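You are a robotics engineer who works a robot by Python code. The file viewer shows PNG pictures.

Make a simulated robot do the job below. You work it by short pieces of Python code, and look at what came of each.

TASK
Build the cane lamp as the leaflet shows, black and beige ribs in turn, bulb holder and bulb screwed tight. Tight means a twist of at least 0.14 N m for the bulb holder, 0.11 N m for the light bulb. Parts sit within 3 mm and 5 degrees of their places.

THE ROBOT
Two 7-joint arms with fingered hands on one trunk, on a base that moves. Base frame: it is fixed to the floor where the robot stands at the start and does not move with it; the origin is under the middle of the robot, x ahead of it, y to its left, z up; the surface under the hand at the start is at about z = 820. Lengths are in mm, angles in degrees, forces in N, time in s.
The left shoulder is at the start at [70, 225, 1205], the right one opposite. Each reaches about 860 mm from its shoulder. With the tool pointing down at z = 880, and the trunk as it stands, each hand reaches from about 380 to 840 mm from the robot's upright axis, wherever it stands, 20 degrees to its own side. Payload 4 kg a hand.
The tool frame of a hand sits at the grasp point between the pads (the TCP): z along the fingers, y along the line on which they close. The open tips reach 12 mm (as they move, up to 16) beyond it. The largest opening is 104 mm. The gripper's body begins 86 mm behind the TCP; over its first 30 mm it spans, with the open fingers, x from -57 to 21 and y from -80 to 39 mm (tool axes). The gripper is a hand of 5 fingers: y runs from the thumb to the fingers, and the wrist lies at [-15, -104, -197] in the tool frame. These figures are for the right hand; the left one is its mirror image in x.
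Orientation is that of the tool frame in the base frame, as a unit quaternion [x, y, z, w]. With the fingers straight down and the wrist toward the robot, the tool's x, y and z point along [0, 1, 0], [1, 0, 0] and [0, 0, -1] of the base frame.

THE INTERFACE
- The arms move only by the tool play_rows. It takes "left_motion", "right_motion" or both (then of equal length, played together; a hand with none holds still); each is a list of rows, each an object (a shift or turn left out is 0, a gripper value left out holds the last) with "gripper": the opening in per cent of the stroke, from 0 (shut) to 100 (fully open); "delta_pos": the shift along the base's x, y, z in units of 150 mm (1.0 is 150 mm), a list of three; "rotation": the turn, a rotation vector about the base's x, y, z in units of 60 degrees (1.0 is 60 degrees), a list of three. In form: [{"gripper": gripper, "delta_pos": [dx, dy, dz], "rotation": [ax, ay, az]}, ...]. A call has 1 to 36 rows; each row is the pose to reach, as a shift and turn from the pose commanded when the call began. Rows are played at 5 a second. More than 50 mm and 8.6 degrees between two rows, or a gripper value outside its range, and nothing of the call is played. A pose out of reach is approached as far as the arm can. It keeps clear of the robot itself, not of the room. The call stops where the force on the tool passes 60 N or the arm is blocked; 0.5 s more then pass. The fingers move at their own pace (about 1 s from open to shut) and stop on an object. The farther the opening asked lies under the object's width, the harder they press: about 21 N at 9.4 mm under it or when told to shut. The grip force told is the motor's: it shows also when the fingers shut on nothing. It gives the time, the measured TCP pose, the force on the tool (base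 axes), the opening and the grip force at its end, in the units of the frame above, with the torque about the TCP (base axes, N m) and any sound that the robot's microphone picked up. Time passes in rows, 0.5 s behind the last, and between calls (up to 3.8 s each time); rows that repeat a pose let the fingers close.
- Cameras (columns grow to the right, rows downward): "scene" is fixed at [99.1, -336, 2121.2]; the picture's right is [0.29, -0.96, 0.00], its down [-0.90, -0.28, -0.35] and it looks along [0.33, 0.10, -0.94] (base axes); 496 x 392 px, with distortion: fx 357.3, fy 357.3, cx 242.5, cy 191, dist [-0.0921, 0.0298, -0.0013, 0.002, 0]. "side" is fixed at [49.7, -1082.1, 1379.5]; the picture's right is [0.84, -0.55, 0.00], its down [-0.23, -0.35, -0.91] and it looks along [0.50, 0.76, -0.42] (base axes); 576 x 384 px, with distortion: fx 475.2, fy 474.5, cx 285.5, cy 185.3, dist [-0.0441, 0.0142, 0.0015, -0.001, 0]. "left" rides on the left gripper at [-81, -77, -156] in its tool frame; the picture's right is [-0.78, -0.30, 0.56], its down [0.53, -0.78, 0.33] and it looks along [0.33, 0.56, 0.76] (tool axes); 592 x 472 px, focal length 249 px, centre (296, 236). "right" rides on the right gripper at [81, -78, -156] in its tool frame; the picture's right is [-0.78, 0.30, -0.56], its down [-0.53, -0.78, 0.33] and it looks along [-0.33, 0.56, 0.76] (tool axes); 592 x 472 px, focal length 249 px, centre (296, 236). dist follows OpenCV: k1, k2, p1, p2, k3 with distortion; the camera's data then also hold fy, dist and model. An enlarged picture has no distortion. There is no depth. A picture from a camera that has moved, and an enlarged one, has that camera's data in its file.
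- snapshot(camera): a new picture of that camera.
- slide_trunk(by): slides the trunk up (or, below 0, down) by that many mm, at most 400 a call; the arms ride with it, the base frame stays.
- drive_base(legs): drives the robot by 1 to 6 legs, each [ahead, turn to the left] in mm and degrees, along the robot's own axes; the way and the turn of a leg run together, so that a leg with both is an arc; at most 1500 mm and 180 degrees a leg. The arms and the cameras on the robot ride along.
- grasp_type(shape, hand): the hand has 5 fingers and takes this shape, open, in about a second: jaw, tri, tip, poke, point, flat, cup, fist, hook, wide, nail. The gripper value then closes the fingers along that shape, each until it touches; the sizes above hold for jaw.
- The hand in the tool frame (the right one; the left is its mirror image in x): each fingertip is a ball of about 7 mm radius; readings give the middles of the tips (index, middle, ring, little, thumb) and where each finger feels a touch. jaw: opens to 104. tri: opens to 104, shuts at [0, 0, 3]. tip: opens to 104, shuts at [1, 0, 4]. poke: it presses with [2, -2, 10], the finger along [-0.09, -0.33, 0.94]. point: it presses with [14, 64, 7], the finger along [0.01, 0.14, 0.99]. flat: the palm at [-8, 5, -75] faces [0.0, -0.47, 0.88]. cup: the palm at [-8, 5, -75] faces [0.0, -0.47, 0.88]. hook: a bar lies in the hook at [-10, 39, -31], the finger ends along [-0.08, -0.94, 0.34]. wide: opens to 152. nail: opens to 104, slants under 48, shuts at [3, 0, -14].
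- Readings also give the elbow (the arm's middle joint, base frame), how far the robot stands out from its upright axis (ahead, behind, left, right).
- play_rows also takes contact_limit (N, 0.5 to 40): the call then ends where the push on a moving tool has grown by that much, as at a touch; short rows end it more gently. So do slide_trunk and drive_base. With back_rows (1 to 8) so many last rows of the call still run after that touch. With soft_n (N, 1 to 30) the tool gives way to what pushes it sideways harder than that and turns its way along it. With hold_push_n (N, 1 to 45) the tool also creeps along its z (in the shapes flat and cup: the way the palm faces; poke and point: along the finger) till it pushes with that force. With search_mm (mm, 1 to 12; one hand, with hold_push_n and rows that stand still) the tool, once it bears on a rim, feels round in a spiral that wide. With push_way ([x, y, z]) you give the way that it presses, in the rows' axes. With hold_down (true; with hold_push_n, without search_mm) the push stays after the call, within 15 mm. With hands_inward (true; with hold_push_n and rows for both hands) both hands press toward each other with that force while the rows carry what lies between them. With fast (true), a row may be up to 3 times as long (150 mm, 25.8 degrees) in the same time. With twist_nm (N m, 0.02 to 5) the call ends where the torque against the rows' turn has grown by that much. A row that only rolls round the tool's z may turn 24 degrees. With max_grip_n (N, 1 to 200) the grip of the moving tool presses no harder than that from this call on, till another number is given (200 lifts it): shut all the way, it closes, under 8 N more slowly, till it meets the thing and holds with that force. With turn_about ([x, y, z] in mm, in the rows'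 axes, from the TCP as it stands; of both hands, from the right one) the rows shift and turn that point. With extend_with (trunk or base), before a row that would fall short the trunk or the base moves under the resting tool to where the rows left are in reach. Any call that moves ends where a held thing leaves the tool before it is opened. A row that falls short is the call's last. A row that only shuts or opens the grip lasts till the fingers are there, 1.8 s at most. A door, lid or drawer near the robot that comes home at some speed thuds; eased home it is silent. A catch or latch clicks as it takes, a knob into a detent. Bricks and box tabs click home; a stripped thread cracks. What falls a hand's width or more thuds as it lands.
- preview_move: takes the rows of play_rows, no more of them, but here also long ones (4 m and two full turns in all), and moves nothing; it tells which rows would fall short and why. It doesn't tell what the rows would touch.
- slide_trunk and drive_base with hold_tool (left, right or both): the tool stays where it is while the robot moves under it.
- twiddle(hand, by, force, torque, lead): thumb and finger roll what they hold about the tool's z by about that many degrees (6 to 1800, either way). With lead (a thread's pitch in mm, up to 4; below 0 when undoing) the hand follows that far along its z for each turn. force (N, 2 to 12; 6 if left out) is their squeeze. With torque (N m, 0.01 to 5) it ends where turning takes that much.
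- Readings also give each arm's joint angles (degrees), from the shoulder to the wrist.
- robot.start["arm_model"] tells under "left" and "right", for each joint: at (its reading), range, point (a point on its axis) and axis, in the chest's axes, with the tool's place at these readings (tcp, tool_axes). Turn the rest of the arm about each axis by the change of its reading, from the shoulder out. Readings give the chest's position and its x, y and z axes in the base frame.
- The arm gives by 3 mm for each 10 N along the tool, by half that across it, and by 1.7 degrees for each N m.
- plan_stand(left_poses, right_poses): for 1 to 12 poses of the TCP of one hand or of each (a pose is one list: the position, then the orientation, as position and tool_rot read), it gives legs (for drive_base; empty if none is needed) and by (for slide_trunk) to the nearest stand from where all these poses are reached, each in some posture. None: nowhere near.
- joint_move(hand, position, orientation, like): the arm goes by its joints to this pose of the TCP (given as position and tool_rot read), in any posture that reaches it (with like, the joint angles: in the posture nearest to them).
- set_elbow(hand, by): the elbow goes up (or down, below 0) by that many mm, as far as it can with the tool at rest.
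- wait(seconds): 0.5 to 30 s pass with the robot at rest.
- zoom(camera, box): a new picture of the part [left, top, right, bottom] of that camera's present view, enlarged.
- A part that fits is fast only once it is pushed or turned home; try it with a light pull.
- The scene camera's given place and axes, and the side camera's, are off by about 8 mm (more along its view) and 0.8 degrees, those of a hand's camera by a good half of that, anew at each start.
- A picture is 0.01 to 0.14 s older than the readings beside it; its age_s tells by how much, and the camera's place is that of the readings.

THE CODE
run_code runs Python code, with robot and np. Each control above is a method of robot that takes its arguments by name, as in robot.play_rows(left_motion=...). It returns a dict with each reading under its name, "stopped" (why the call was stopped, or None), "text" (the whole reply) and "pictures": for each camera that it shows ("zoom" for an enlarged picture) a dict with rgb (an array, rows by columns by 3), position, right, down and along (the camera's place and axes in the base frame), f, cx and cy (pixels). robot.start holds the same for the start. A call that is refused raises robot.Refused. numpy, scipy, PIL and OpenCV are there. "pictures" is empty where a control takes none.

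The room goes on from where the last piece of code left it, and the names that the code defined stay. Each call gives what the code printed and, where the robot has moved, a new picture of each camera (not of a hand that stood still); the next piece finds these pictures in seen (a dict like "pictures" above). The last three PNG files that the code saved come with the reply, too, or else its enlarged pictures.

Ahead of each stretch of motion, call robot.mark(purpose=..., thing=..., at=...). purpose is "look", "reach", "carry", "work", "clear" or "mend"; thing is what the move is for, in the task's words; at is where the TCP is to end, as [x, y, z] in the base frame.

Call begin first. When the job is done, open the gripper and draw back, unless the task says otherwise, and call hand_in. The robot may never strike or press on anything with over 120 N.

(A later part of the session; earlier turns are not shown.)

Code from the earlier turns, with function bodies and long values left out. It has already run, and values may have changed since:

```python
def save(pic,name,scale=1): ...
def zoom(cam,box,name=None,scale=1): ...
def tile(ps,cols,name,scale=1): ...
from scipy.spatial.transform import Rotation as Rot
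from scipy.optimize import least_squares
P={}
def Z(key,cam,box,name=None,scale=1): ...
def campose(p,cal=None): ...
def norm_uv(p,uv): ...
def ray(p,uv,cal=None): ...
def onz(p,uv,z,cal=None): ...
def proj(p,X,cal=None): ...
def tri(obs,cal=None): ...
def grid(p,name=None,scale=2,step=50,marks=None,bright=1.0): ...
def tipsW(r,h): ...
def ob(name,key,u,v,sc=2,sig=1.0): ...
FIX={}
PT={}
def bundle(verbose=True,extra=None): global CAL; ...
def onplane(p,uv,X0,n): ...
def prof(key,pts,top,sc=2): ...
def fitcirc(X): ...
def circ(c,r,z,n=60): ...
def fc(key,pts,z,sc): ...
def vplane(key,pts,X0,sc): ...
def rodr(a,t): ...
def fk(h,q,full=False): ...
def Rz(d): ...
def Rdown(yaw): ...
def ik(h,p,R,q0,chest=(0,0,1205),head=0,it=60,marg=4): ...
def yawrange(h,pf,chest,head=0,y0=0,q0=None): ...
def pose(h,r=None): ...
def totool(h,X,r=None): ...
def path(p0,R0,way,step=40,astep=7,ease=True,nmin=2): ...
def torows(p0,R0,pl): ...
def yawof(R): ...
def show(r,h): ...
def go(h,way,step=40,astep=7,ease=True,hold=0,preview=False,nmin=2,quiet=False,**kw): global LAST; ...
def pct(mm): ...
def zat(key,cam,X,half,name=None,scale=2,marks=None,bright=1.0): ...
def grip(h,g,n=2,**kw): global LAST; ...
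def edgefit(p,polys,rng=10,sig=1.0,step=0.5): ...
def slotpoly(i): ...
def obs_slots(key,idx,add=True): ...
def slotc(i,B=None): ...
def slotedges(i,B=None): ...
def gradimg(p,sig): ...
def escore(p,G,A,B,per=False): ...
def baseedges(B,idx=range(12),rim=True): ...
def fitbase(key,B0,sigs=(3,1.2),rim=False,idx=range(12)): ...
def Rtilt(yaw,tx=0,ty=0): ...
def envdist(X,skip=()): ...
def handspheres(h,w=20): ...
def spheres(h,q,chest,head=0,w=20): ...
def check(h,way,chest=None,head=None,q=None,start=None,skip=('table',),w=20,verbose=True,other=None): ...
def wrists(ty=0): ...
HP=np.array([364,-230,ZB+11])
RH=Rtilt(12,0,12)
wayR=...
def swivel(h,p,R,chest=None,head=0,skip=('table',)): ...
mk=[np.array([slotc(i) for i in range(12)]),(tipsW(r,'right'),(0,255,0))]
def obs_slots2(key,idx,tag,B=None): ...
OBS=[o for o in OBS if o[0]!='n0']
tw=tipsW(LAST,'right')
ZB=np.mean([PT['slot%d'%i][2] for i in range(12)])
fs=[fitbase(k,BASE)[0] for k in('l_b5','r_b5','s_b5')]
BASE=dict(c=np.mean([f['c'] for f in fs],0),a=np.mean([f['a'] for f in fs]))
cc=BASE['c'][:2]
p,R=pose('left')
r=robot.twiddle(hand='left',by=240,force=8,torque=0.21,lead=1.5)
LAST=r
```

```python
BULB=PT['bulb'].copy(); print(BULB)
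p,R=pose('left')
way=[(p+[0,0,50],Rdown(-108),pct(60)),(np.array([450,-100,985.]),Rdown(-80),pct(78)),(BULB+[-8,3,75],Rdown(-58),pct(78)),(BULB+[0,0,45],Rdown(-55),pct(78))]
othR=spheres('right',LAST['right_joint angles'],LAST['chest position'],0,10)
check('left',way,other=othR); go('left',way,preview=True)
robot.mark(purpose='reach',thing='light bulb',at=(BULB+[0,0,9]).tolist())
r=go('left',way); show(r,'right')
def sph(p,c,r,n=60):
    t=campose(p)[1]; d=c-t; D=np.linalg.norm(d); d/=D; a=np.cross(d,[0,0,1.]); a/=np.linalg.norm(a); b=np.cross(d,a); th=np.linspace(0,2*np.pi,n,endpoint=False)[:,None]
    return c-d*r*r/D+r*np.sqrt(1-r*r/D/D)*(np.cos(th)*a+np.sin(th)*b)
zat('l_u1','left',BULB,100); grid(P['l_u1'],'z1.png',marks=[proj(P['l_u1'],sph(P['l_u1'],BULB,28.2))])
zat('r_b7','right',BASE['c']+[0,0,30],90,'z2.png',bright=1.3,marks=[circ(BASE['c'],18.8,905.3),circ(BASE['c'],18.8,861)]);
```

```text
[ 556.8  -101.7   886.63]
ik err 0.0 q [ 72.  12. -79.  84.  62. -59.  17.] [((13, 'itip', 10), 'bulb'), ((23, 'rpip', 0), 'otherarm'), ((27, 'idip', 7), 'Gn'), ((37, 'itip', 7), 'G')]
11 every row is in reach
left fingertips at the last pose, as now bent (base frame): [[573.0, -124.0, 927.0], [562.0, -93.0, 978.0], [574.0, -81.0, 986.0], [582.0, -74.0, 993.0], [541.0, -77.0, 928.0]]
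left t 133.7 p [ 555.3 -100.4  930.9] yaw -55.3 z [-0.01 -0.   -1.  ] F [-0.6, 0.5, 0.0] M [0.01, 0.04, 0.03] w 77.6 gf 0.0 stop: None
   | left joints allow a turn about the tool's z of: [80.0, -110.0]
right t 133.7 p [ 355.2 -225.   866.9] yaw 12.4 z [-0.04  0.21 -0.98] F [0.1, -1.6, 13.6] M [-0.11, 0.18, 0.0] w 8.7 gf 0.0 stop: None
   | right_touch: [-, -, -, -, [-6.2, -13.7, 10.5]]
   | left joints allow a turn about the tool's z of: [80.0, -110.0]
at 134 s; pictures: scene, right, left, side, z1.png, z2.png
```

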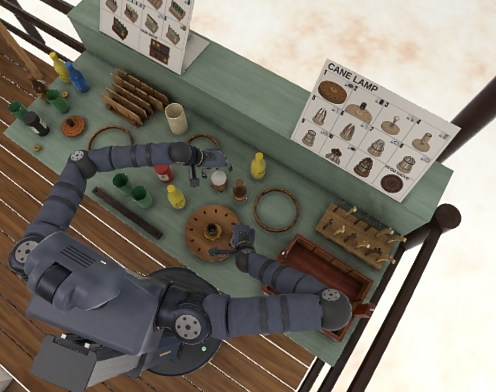

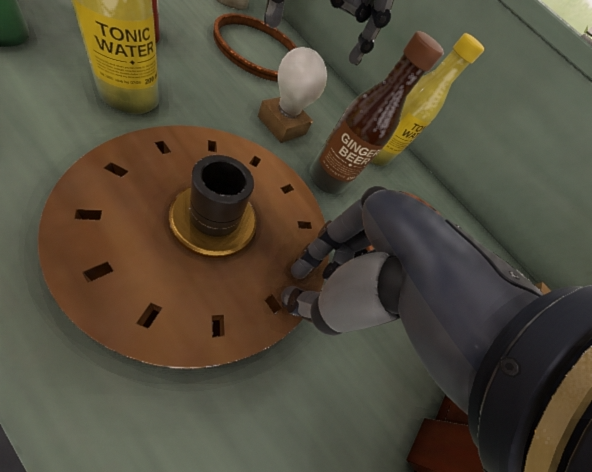

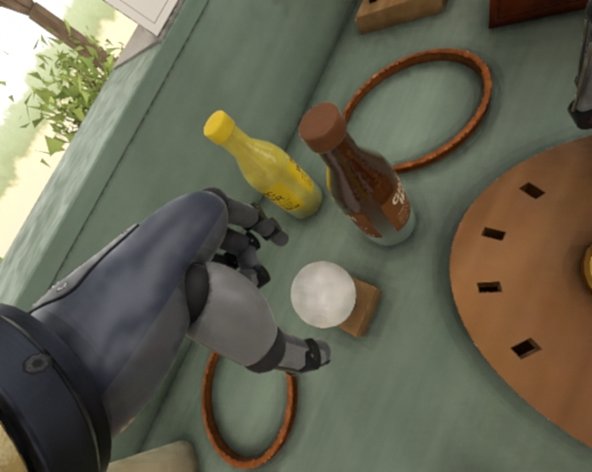

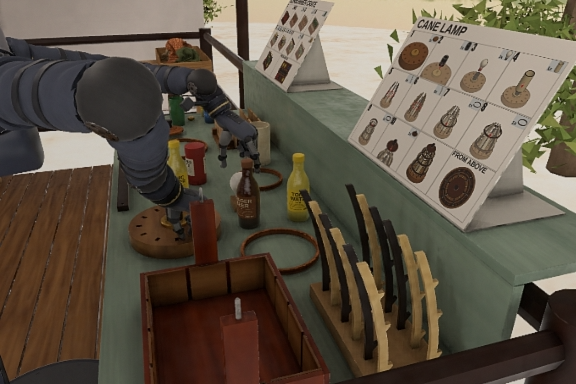

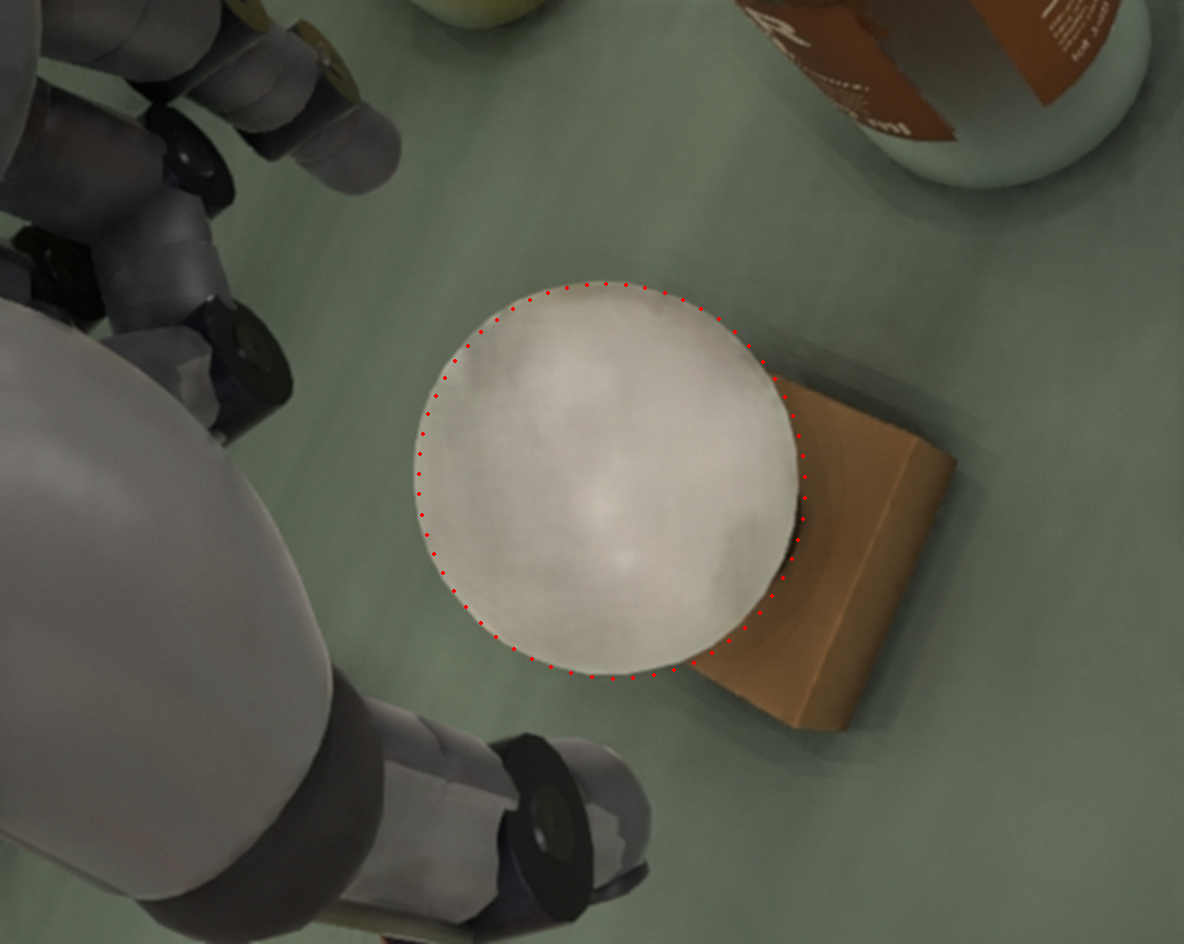

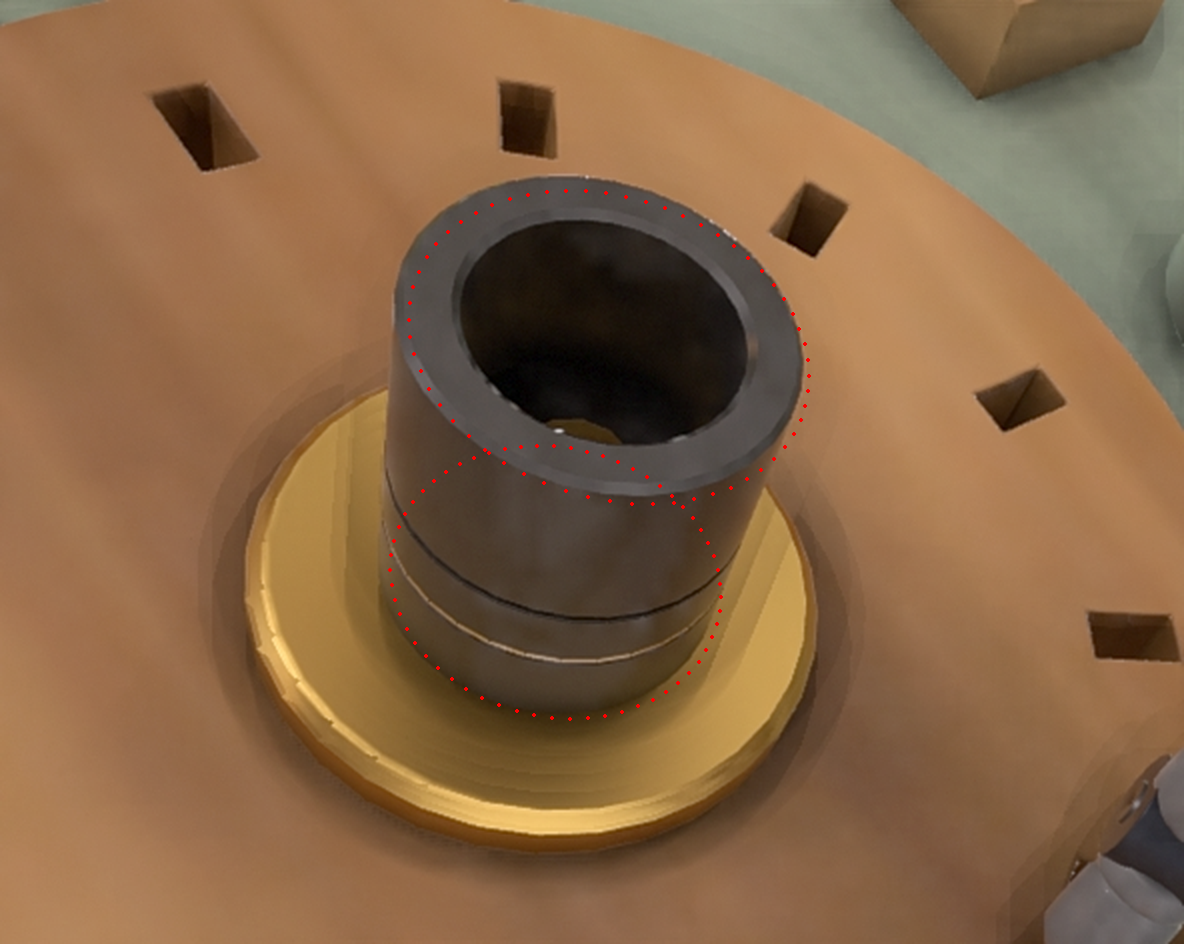

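```python
r=go('left',[(BULB+[0.3,-0.2,8.5],Rdown(-55),pct(72))],step=15)
r=grip('left',0,2,max_grip_n=10); print(r['left_fingertips'])
zat('r_u2','right',BULB,60); grid(P['r_u2'],'z1.png',marks=[proj(P['r_u2'],sph(P['r_u2'],BULB,28.2)),(proj(P['r_u2'],tipsW(r,'left')),(0,255,0))],bright=1.3);
```

```text
left t 134.9 p [ 559.1 -102.8  897.2] yaw -54.8 z [ 0.01 -0.   -1.  ] F [-0.2, 0.2, 0.8] M [-0.02, 0.01, -0.02] w 73.1 gf 0.0 stop: None
   | left joints allow a turn about the tool's z of: [80.0, -110.0]
left t 137.3 p [ 557.7 -103.1  896.7] yaw -54.8 z [ 0. -0. -1.] F [0.2, 0.4, 0.7] M [0.0, 0.03, -0.01] w 45.7 gf 10.2 stop: None
   | left_mean force: [-0.21, -0.12, 0.43]
   | left_touch: [[0.1, 25.3, 4.6], -, -, -, [0.2, -28.5, 4.8]]
   | left joints allow a turn about the tool's z of: [80.0, -110.0]
[[-0.6, 29.0, 4.3], [8.9, -3.7, -57.7], [25.6, -7.4, -63.6], [36.0, -7.2, -69.5], [0.4, -33.2, 2.3]]
at 137 s; pictures: scene, left, side, z1.png
```

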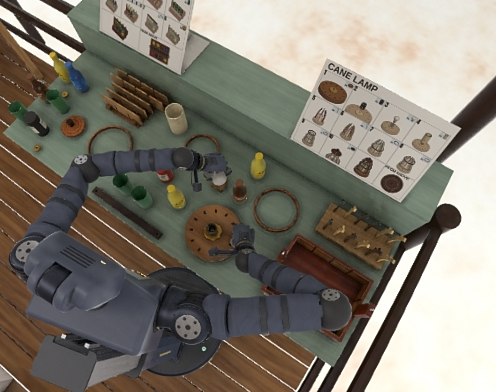

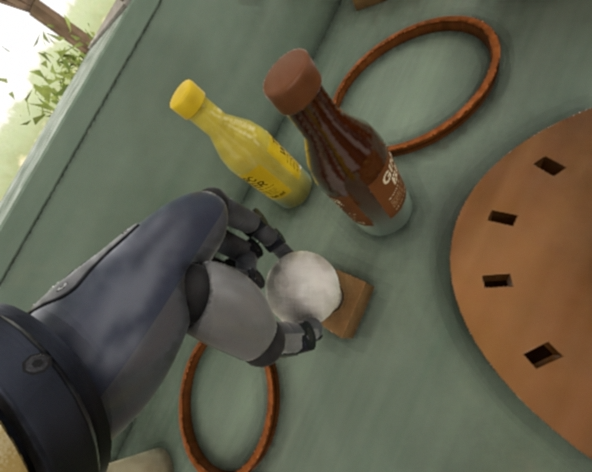

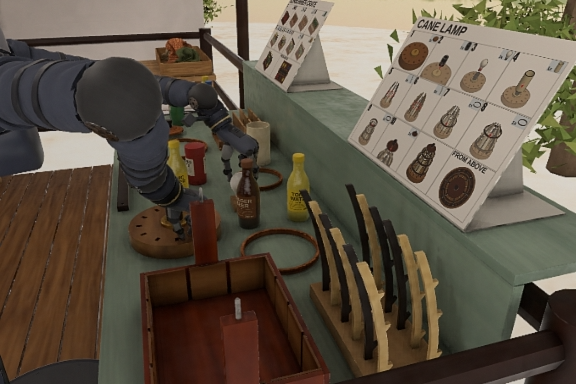

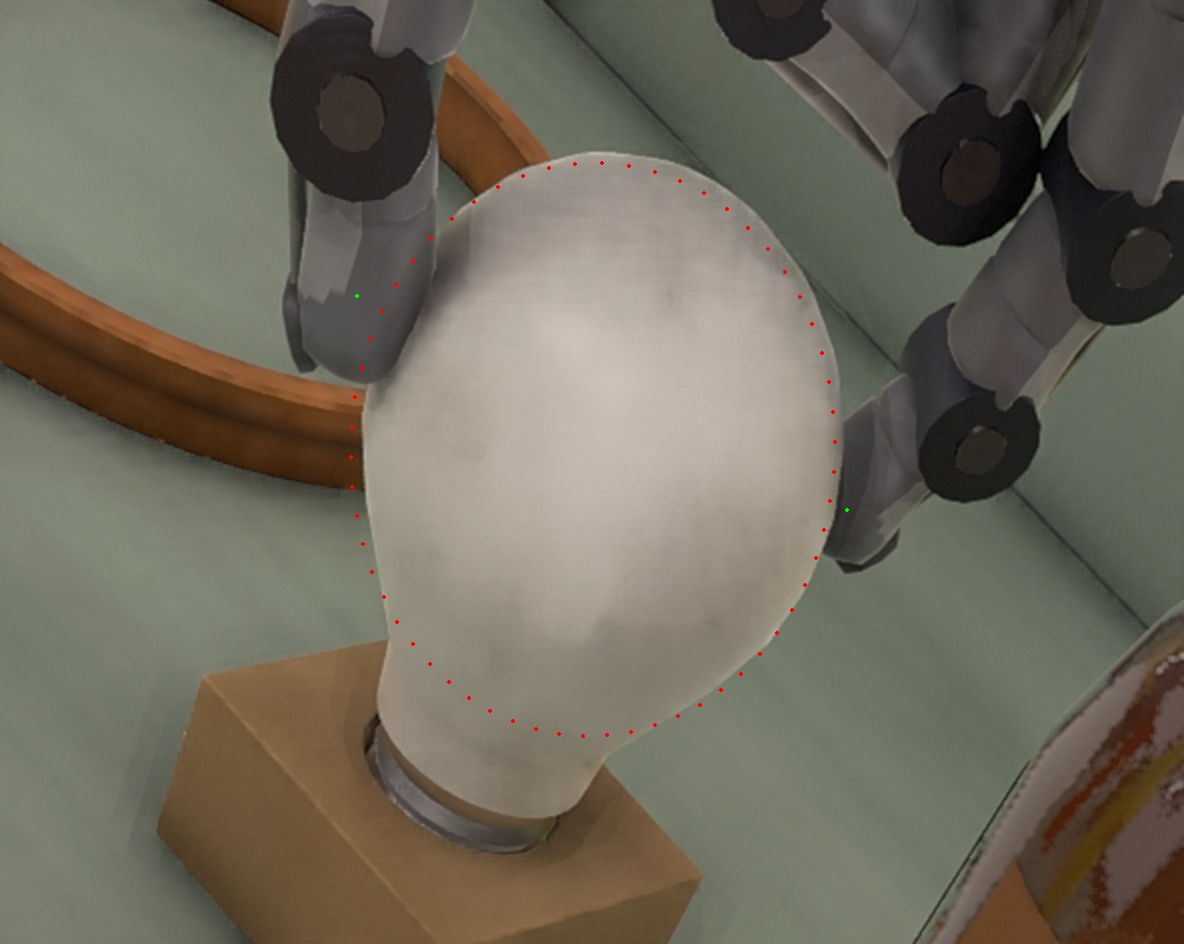

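```python
robot.mark(purpose='carry',thing='light bulb',at=[362,-143,972])
p,R=pose('left'); p=np.array([557.7,-102.5,896.5])
r=go('left',[(p+[0,0,45],Rdown(-55))],step=12)
zat('r_u3','right',BULB+[0,0,25],70); grid(P['r_u3'],'z1.png',marks=[proj(P['r_u3'],sph(P['r_u3'],BULB+[0,0,45],28.2)),(proj(P['r_u3'],tipsW(r,'left')),(0,255,0))],bright=1.3);
```

```text
left t 139.0 p [ 558.7 -103.2  940.1] yaw -54.8 z [ 0. -0. -1.] F [-0.2, -0.3, 0.6] M [-0.03, 0.0, -0.03] w 45.6 gf 9.9 stop: None
   | left_touch: [[0.1, 24.2, 4.9], -, -, -, [-0.1, -27.1, 4.2]]
   | left joints allow a turn about the tool's z of: [80.0, -110.0]
at 139 s; pictures: scene, left, side, z1.png
```

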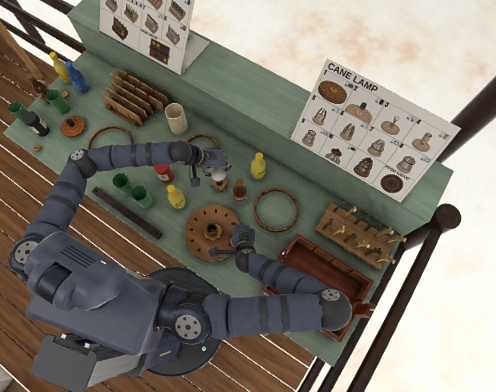

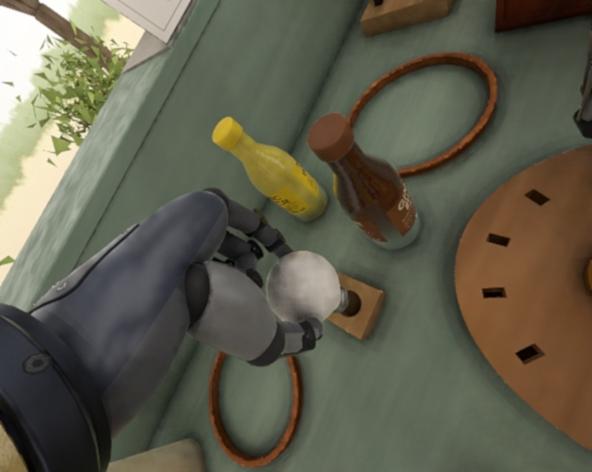

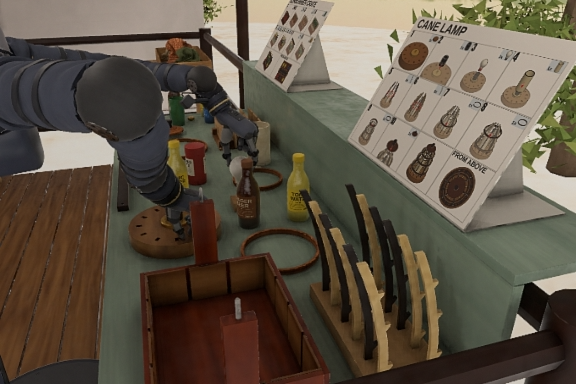

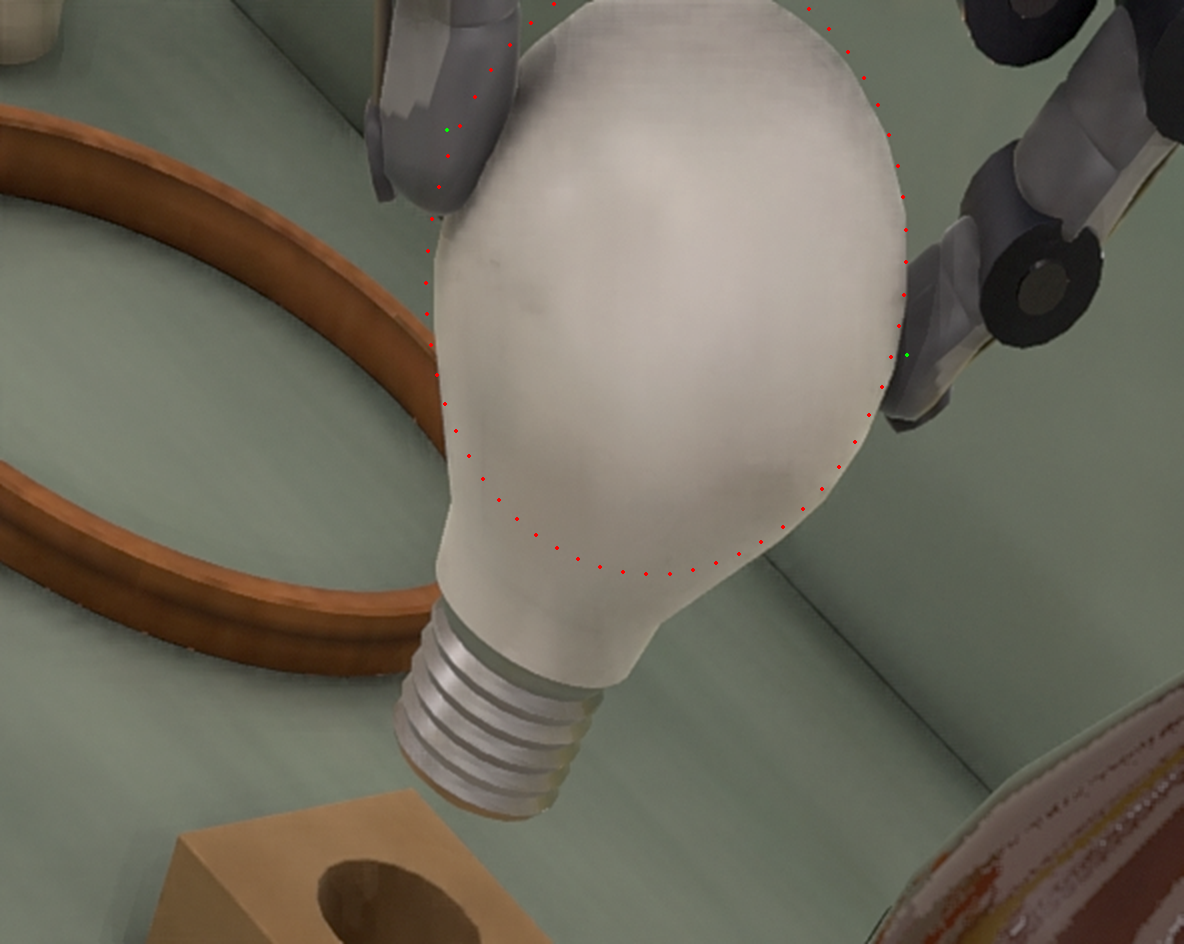

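```python
BASE['c'][:2]=[362.2,-143.3]; cc=BASE['c'][:2]
way=[(np.array([535,-100,990.]),Rdown(-55)),(np.array([430,-122,1015.]),Rdown(-55)),(np.r_[cc+[1,-1],1008],Rdown(-55)),(np.r_[cc+[1,-1],993],Rdown(-55))]
othR=spheres('right',LAST['right_joint angles'],LAST['chest position'],0,10); check('left',way,other=othR,skip=('table','bulb'),w=56)
r=go('left',way,step=35)
p,R=pose('left')
mk=[circ(cc,18.8,905.5),(circ(cc,13,p[2]-72),(0,255,0)),(circ(cc,13,p[2]-52),(0,255,0))]
zat('r_u4','right',np.r_[cc,935],110,'z1.png',marks=mk,bright=1.2); zat('l_u4','left',np.r_[cc,935],100,'z2.png',marks=mk,bright=1.2);zat('s_u4','scene',np.r_[cc,935],42,'z3.png',marks=mk,bright=1.2);
```

```text
ik err 0.0 q [ 85.   8. -89. 117.  55. -72.  58.] [((41, 'itip', 2), 'Gn')]
left t 142.0 p [ 363.7 -143.3  994.8] yaw -55.3 z [-0.01  0.   -1.  ] F [0.0, -0.3, 0.1] M [0.03, -0.01, 0.01] w 44.7 gf 9.5 stop: None
   | left_touch: [[-1.3, 26.4, 6.3], -, -, -, [0.3, -25.8, 5.3]]
   | left joints allow a turn about the tool's z of: [160.0, -100.0]
at 142 s; pictures: scene, left, side, z1.png, z2.png, z3.png
```

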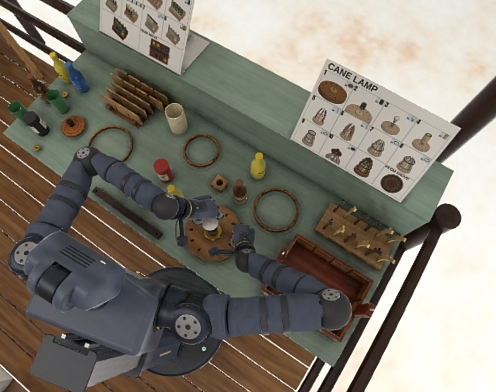

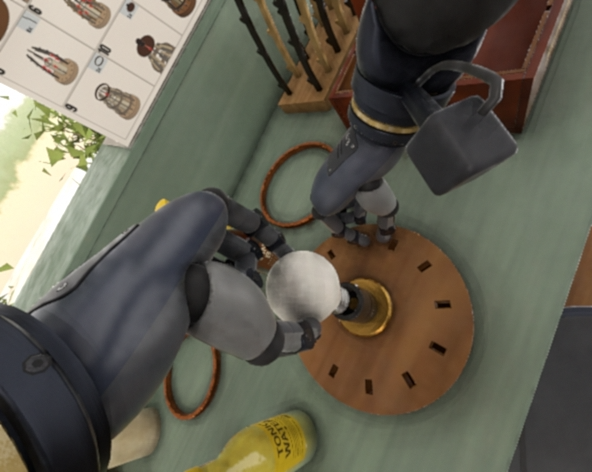

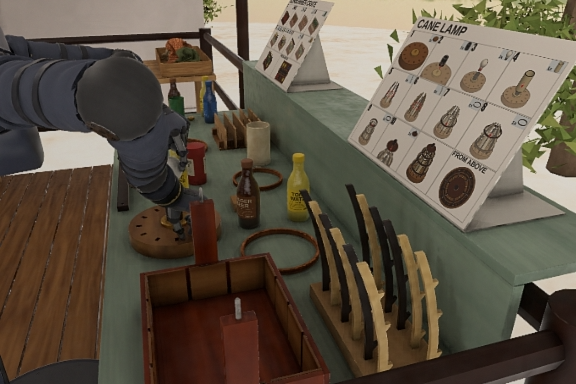

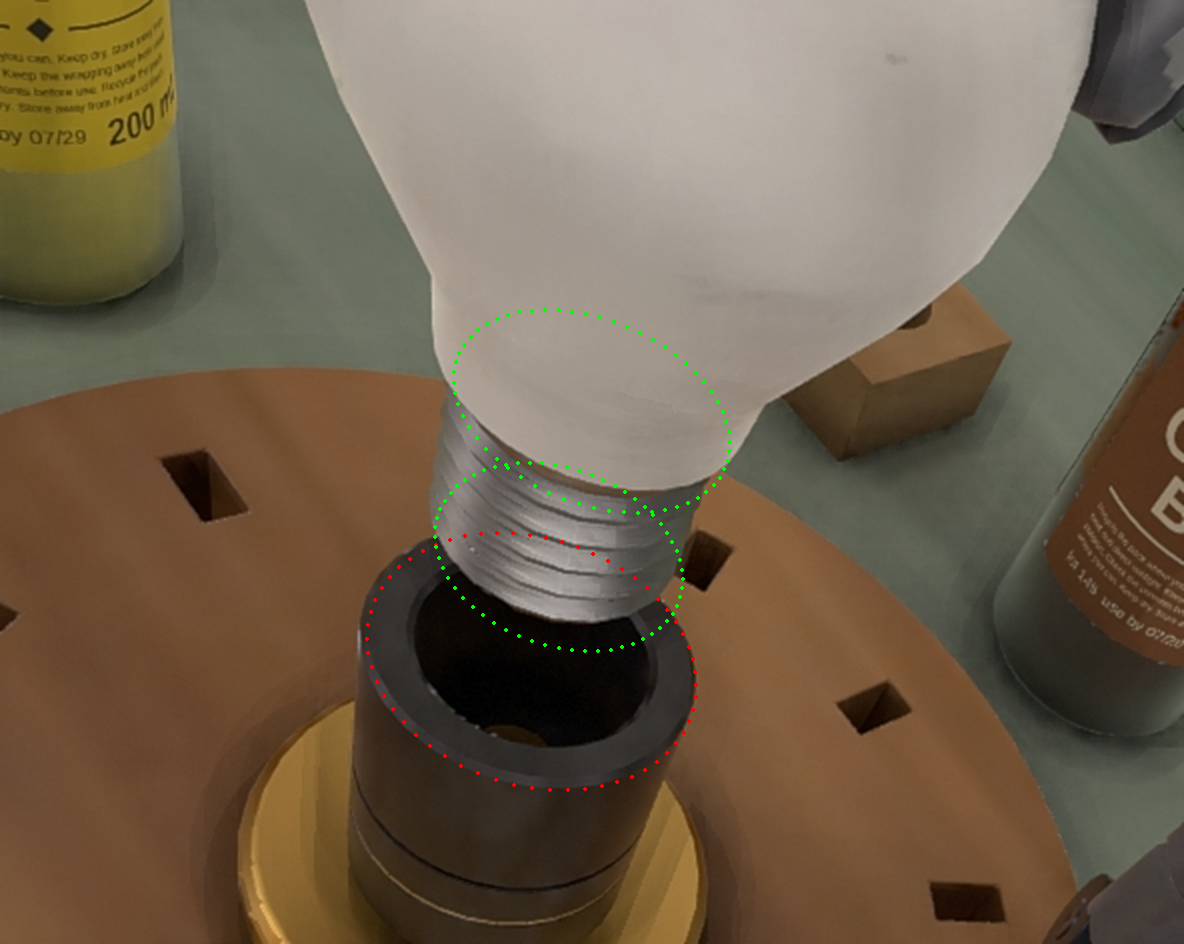

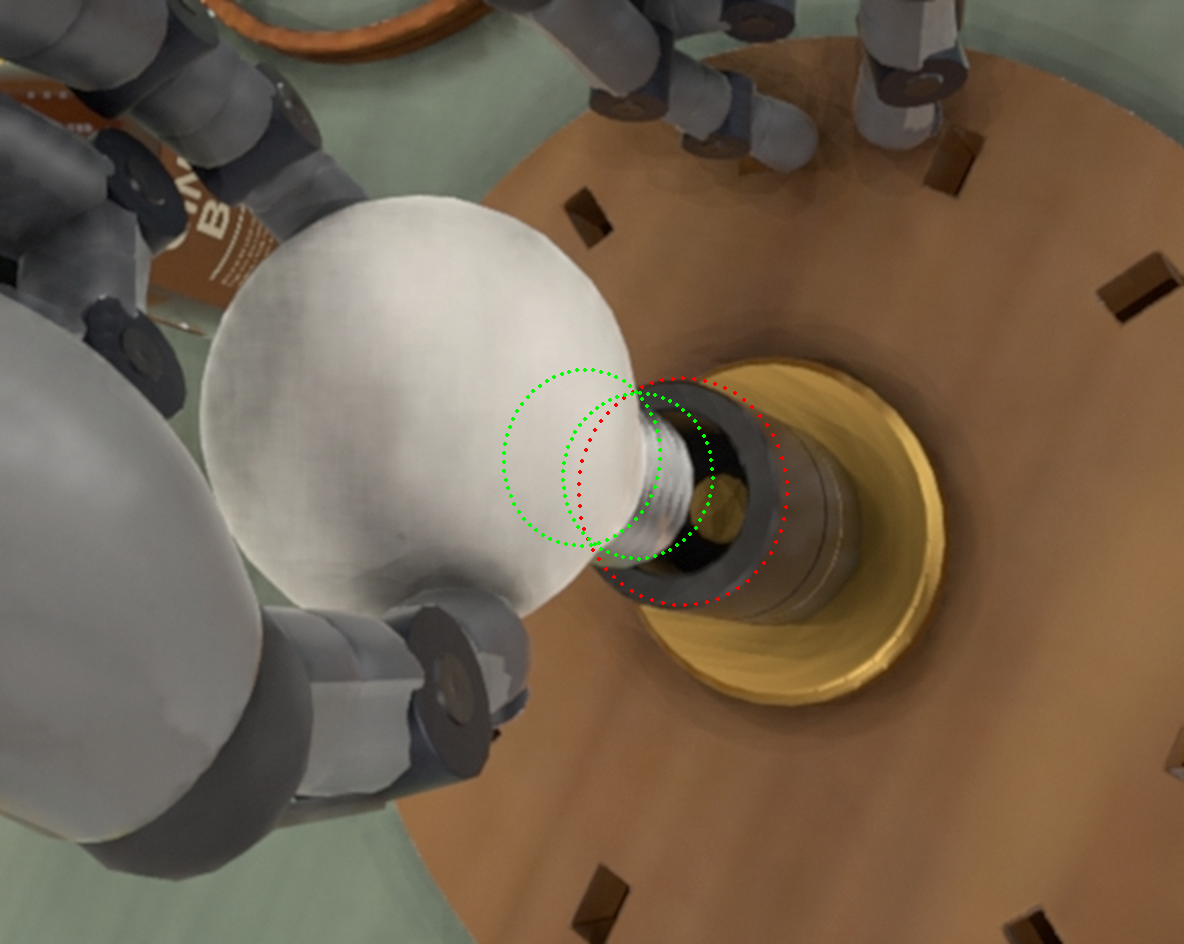

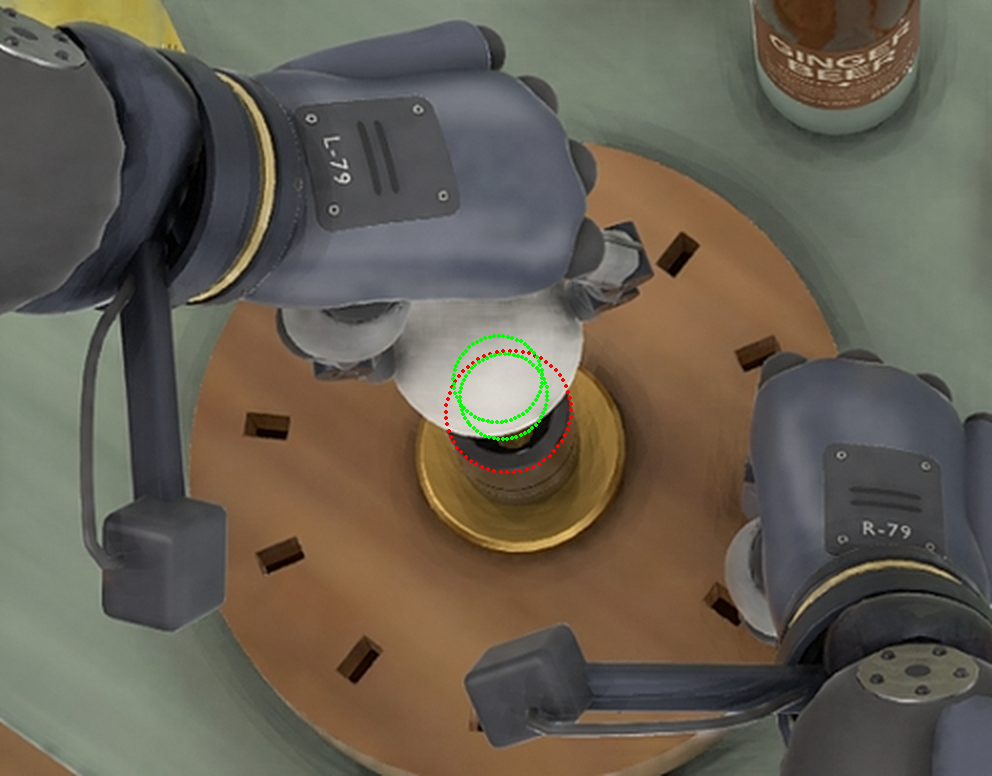

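```python
def fit3circ(obs,x0,r=None):
    def res(x):
        out=[]
        for key,pts,sc in obs:
            X=onz(P[key],np.array(pts,float)/sc,x[2]); out.append(np.linalg.norm(X[:,:2]-x[:2],axis=1)-(r or x[3]))
        return np.concatenate(out)
    s=least_squares(res,x0); return s.x,np.std(s.fun)
def fitsph(obs,x0,r):
    def res(x):
        out=[]
        for key,pts,sc in obs:
            t,d=ray(P[key],np.array(pts,float)/sc); out.append(np.linalg.norm(np.cross(x-t,d),axis=1)-r)
        return np.concatenate(out)
    s=least_squares(res,x0); return s.x,np.std(s.fun)
o=[('r_u4',[(450,562),(490,595),(540,615),(600,622),(645,612),(675,580)],2),('l_u4',[(683,450),(693,485),(685,525),(660,555)],2)]
print(fit3circ(o,[362,-143,924],13.1),fit3circ(o,[362,-143,924,13]))
print('holder',fit3circ([('r_u4',[(360,625),(385,566),(420,735),(560,790),(696,690),(660,760)],2),('l_u4',[(680,379),(785,490),(685,607),(760,415),(760,570)],2)],[362,-143,905],18.8))
print('sphere',fitsph([('l_u4',[(201,410),(420,195),(260,265),(575,260),(632,370),(250,560)],2),('s_u4',[(394,370),(583,345),(490,436),(425,410),(555,410)],2)],[362,-143,985],28.2),pose('left')[0])
```

```text
(array([ 365.46, -140.63,  922.25]), np.float64(0.23855301775195983)) (array([ 365.44, -140.65,  922.24,   13.07]), np.float64(0.23832012038103018))
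holder (array([ 361.68, -143.12,  906.62]), np.float64(0.29258174666074044))
sphere (array([ 364.57, -142.76,  983.91]), np.float64(0.5125228709637057)) [ 363.7 -143.3  994.8]
at 142 s; pictures: none, as the robot has not moved
```

```python
p,R=pose('left'); R2=Rot.from_rotvec(np.radians([-1.3,0.4,0])).as_matrix()@R
d=np.array([-3.2,-0.9,0])
r=go('left',[(p+d+[0,0,-6],R2),(p+d+[0,0,-13],R2)],step=6,nmin=2)
p1,R1=pose('left')
r=go('left',[(p1+[0,0,-24],R1)],step=2.5,ease=False,contact_limit=3)
zat('r_u5','right',np.r_[cc,925],110,'z1.png',bright=1.2);
```

```text
left t 143.9 p [ 360.8 -143.   981.3] yaw -55.2 z [-0.01 -0.02 -1.  ] F [-0.6, 0.9, -0.3] M [-0.02, 0.0, 0.04] w 44.7 gf 10.4 stop: None
   | left_touch: [[0.9, 24.5, 6.3], -, -, -, [-0.1, -26.6, 6.0]]
   | left joints allow a turn about the tool's z of: [160.0, -100.0]
left t 145.6 p [ 360.7 -143.2  971.6] yaw -55.1 z [-0.01 -0.02 -1.  ] F [3.3, 0.0, 0.1] M [0.0, -0.03, 0.0] w 43.4 gf 10.4 stop: stopped in row 6 (left hand): the force on the tool changed by as much as was asked; the commanded pose now lies on the row's line, as far along as the tool got
   | left_touch: [[1.2, 24.9, 6.1], -, -, -, [1.9, -25.5, 4.6]]
   | left joints allow a turn about the tool's z of: [160.0, -100.0]
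   | stopped in row 6 (left hand): the force on the tool changed by as much as was asked; the commanded pose now lies on the row's line, as far along as the tool got
at 146 s; pictures: scene, left, side, z1.png
```

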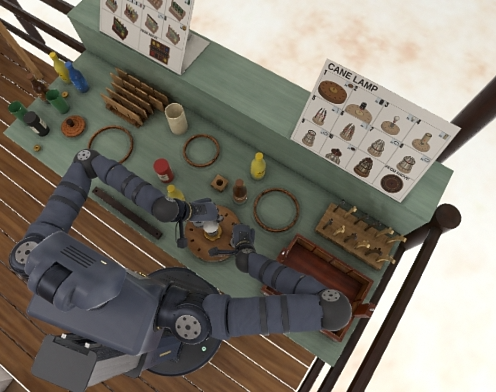

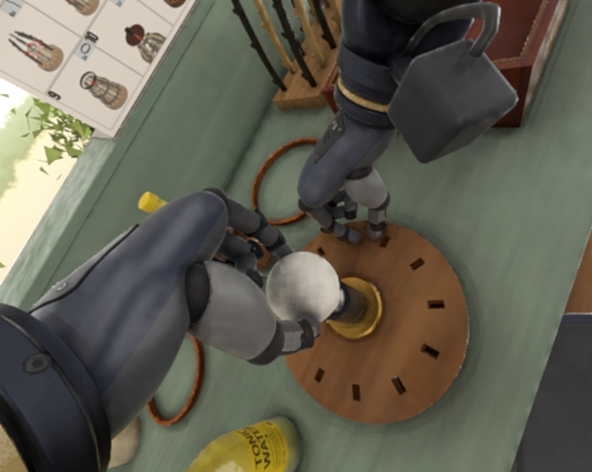

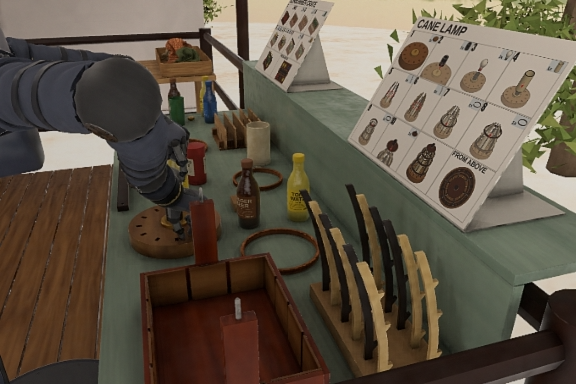

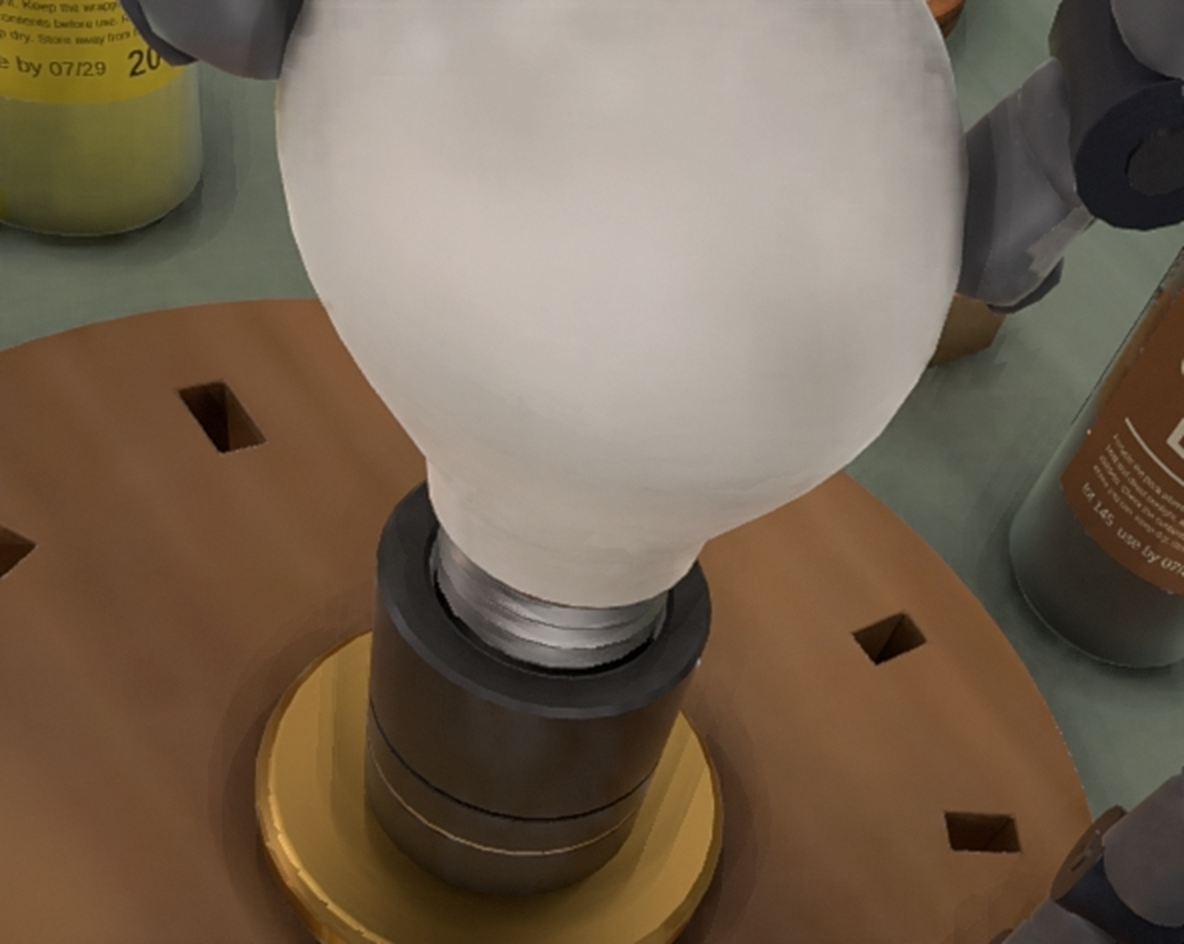

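```python
robot.mark(purpose='work',thing='light bulb',at=[362.2,-143.3,960])
r=go('left',[(np.array([362.3,-143.2,970.5]),Rdown(-55))],nmin=2)
r=robot.twiddle(hand='left',by=360,force=7,torque=0.18,lead=3.2); LAST=r; show(r,'left'); show(r,'right')
zat('r_u6','right',np.r_[cc,925],110,'z1.png',bright=1.2); zat('s_b6','scene',BASE['c'],42); print(fitbase('s_b6',BASE))
```

```text
left t 146.6 p [ 361.4 -143.7  971.2] yaw -55.2 z [-0.  0. -1.] F [1.2, 0.6, 2.5] M [-0.07, -0.06, -0.03] w 43.5 gf 9.8 stop: None
   | left_touch: [[-0.3, 24.9, 6.3], -, -, -, [-0.5, -25.9, 5.1]]
   | left joints allow a turn about the tool's z of: [150.0, -100.0]
left t 170.9 p [ 361.5 -143.5  967. ] yaw -55.1 z [-0.  0. -1.] F [0.0, -0.2, -0.2] M [-0.03, -0.02, 0.03] w 54.2 gf 0.0 stop: None
   | fingers rolled: 359.0
   | strokes: 12
right t 170.9 p [ 356.4 -226.1  866.9] yaw 12.4 z [-0.04  0.2  -0.98] F [0.1, 0.4, 11.3] M [-0.07, 0.17, 0.0] w 8.6 gf 0.2 stop: None
   | right_touch: [-, -, -, -, [-5.5, -13.9, 11.1]]
   | fingers rolled: 359.0
   | strokes: 12
({'c': array([ 362.1 , -142.89,  852.91]), 'a': np.float64(10.999093005608366)}, np.float64(0.328161283734225))
at 171 s; pictures: scene, left, side, z1.png
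```

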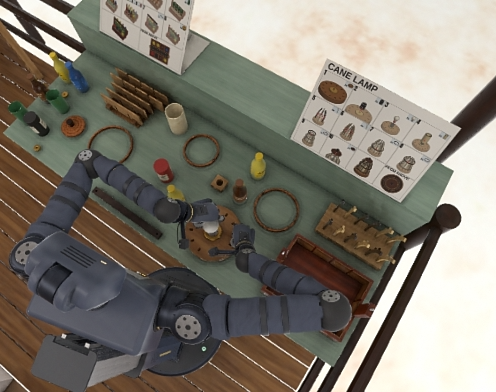

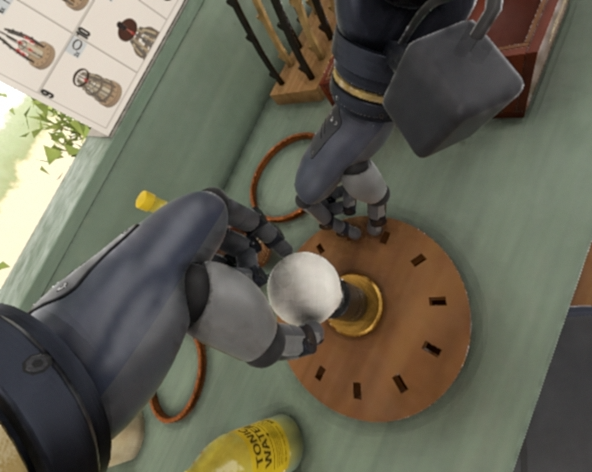

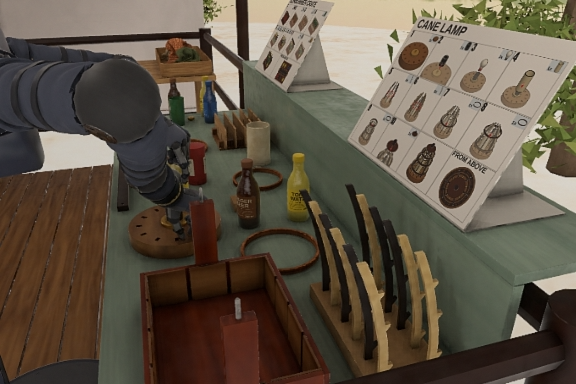

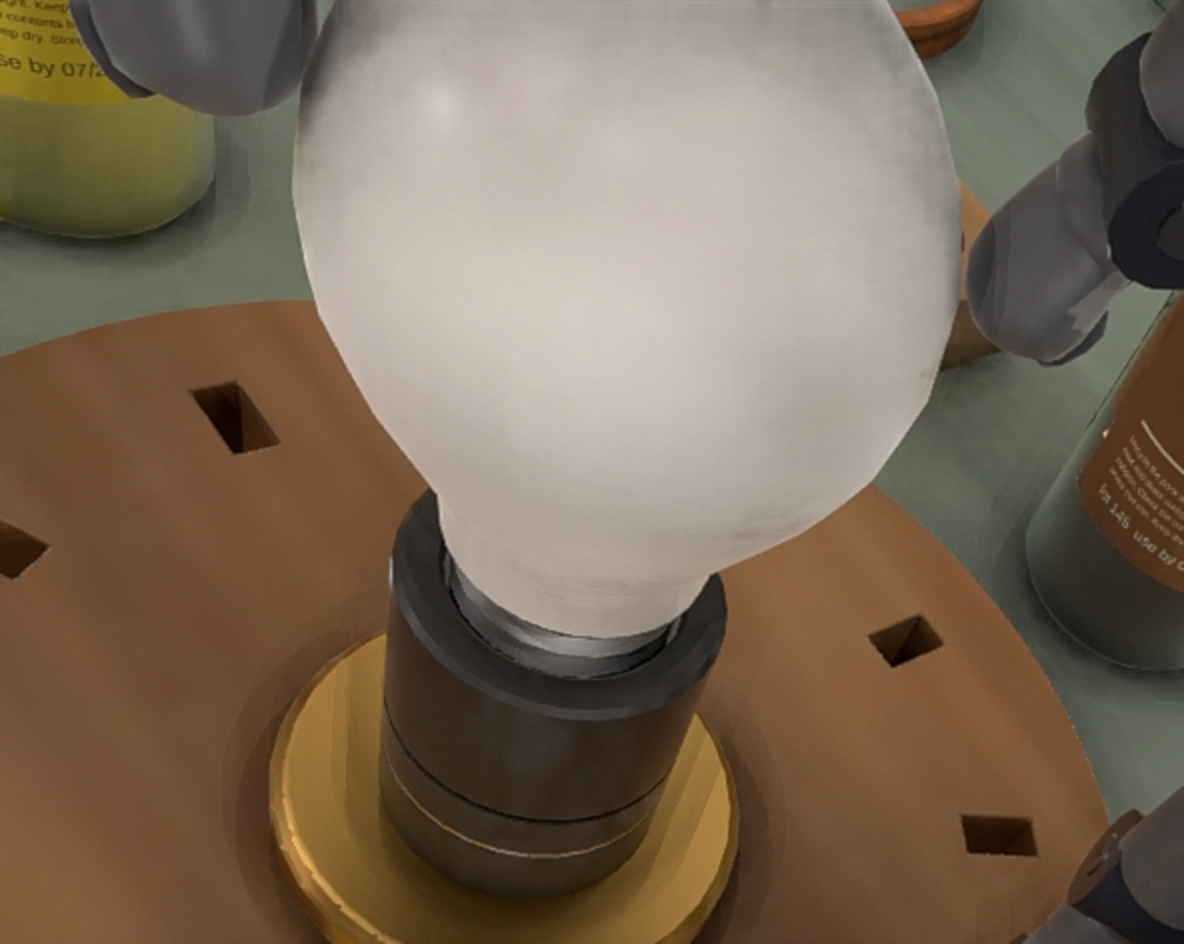

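```python
r=robot.twiddle(hand='left',by=720,force=7,torque=0.18,lead=3.6); LAST=r; show(r,'left'); show(r,'right')
zat('r_u7','right',np.r_[cc,925],110,'z1.png',bright=1.2); zat('s_b6','scene',BASE['c'],42); print(fitbase('s_b6',BASE))
```

```text
left t 224.8 p [ 361.9 -144.   959.3] yaw -55.1 z [-0. -0. -1.] F [0.2, -0.1, 0.1] M [0.02, -0.04, 0.02] w 53.5 gf 0.1 stop: None
   | left_mean force: [0.44, -0.33, 0.33]
   | fingers rolled: 719.0
   | strokes: 26
right t 224.8 p [ 356.1 -226.1  867. ] yaw 12.4 z [-0.04  0.2  -0.98] F [-0.8, 0.1, 12.8] M [-0.08, 0.15, 0.0] w 9.3 gf 0.0 stop: None
   | right_mean force: [0.19, -0.28, 11.96]
   | right_touch: [-, -, -, -, [-6.5, -13.5, 10.8]]
   | fingers rolled: 719.0
   | strokes: 26
({'c': array([ 362.09, -142.78,  852.91]), 'a': np.float64(11.014207010910013)}, np.float64(0.32611495881797353))
at 225 s; pictures: scene, left, side, z1.png
```

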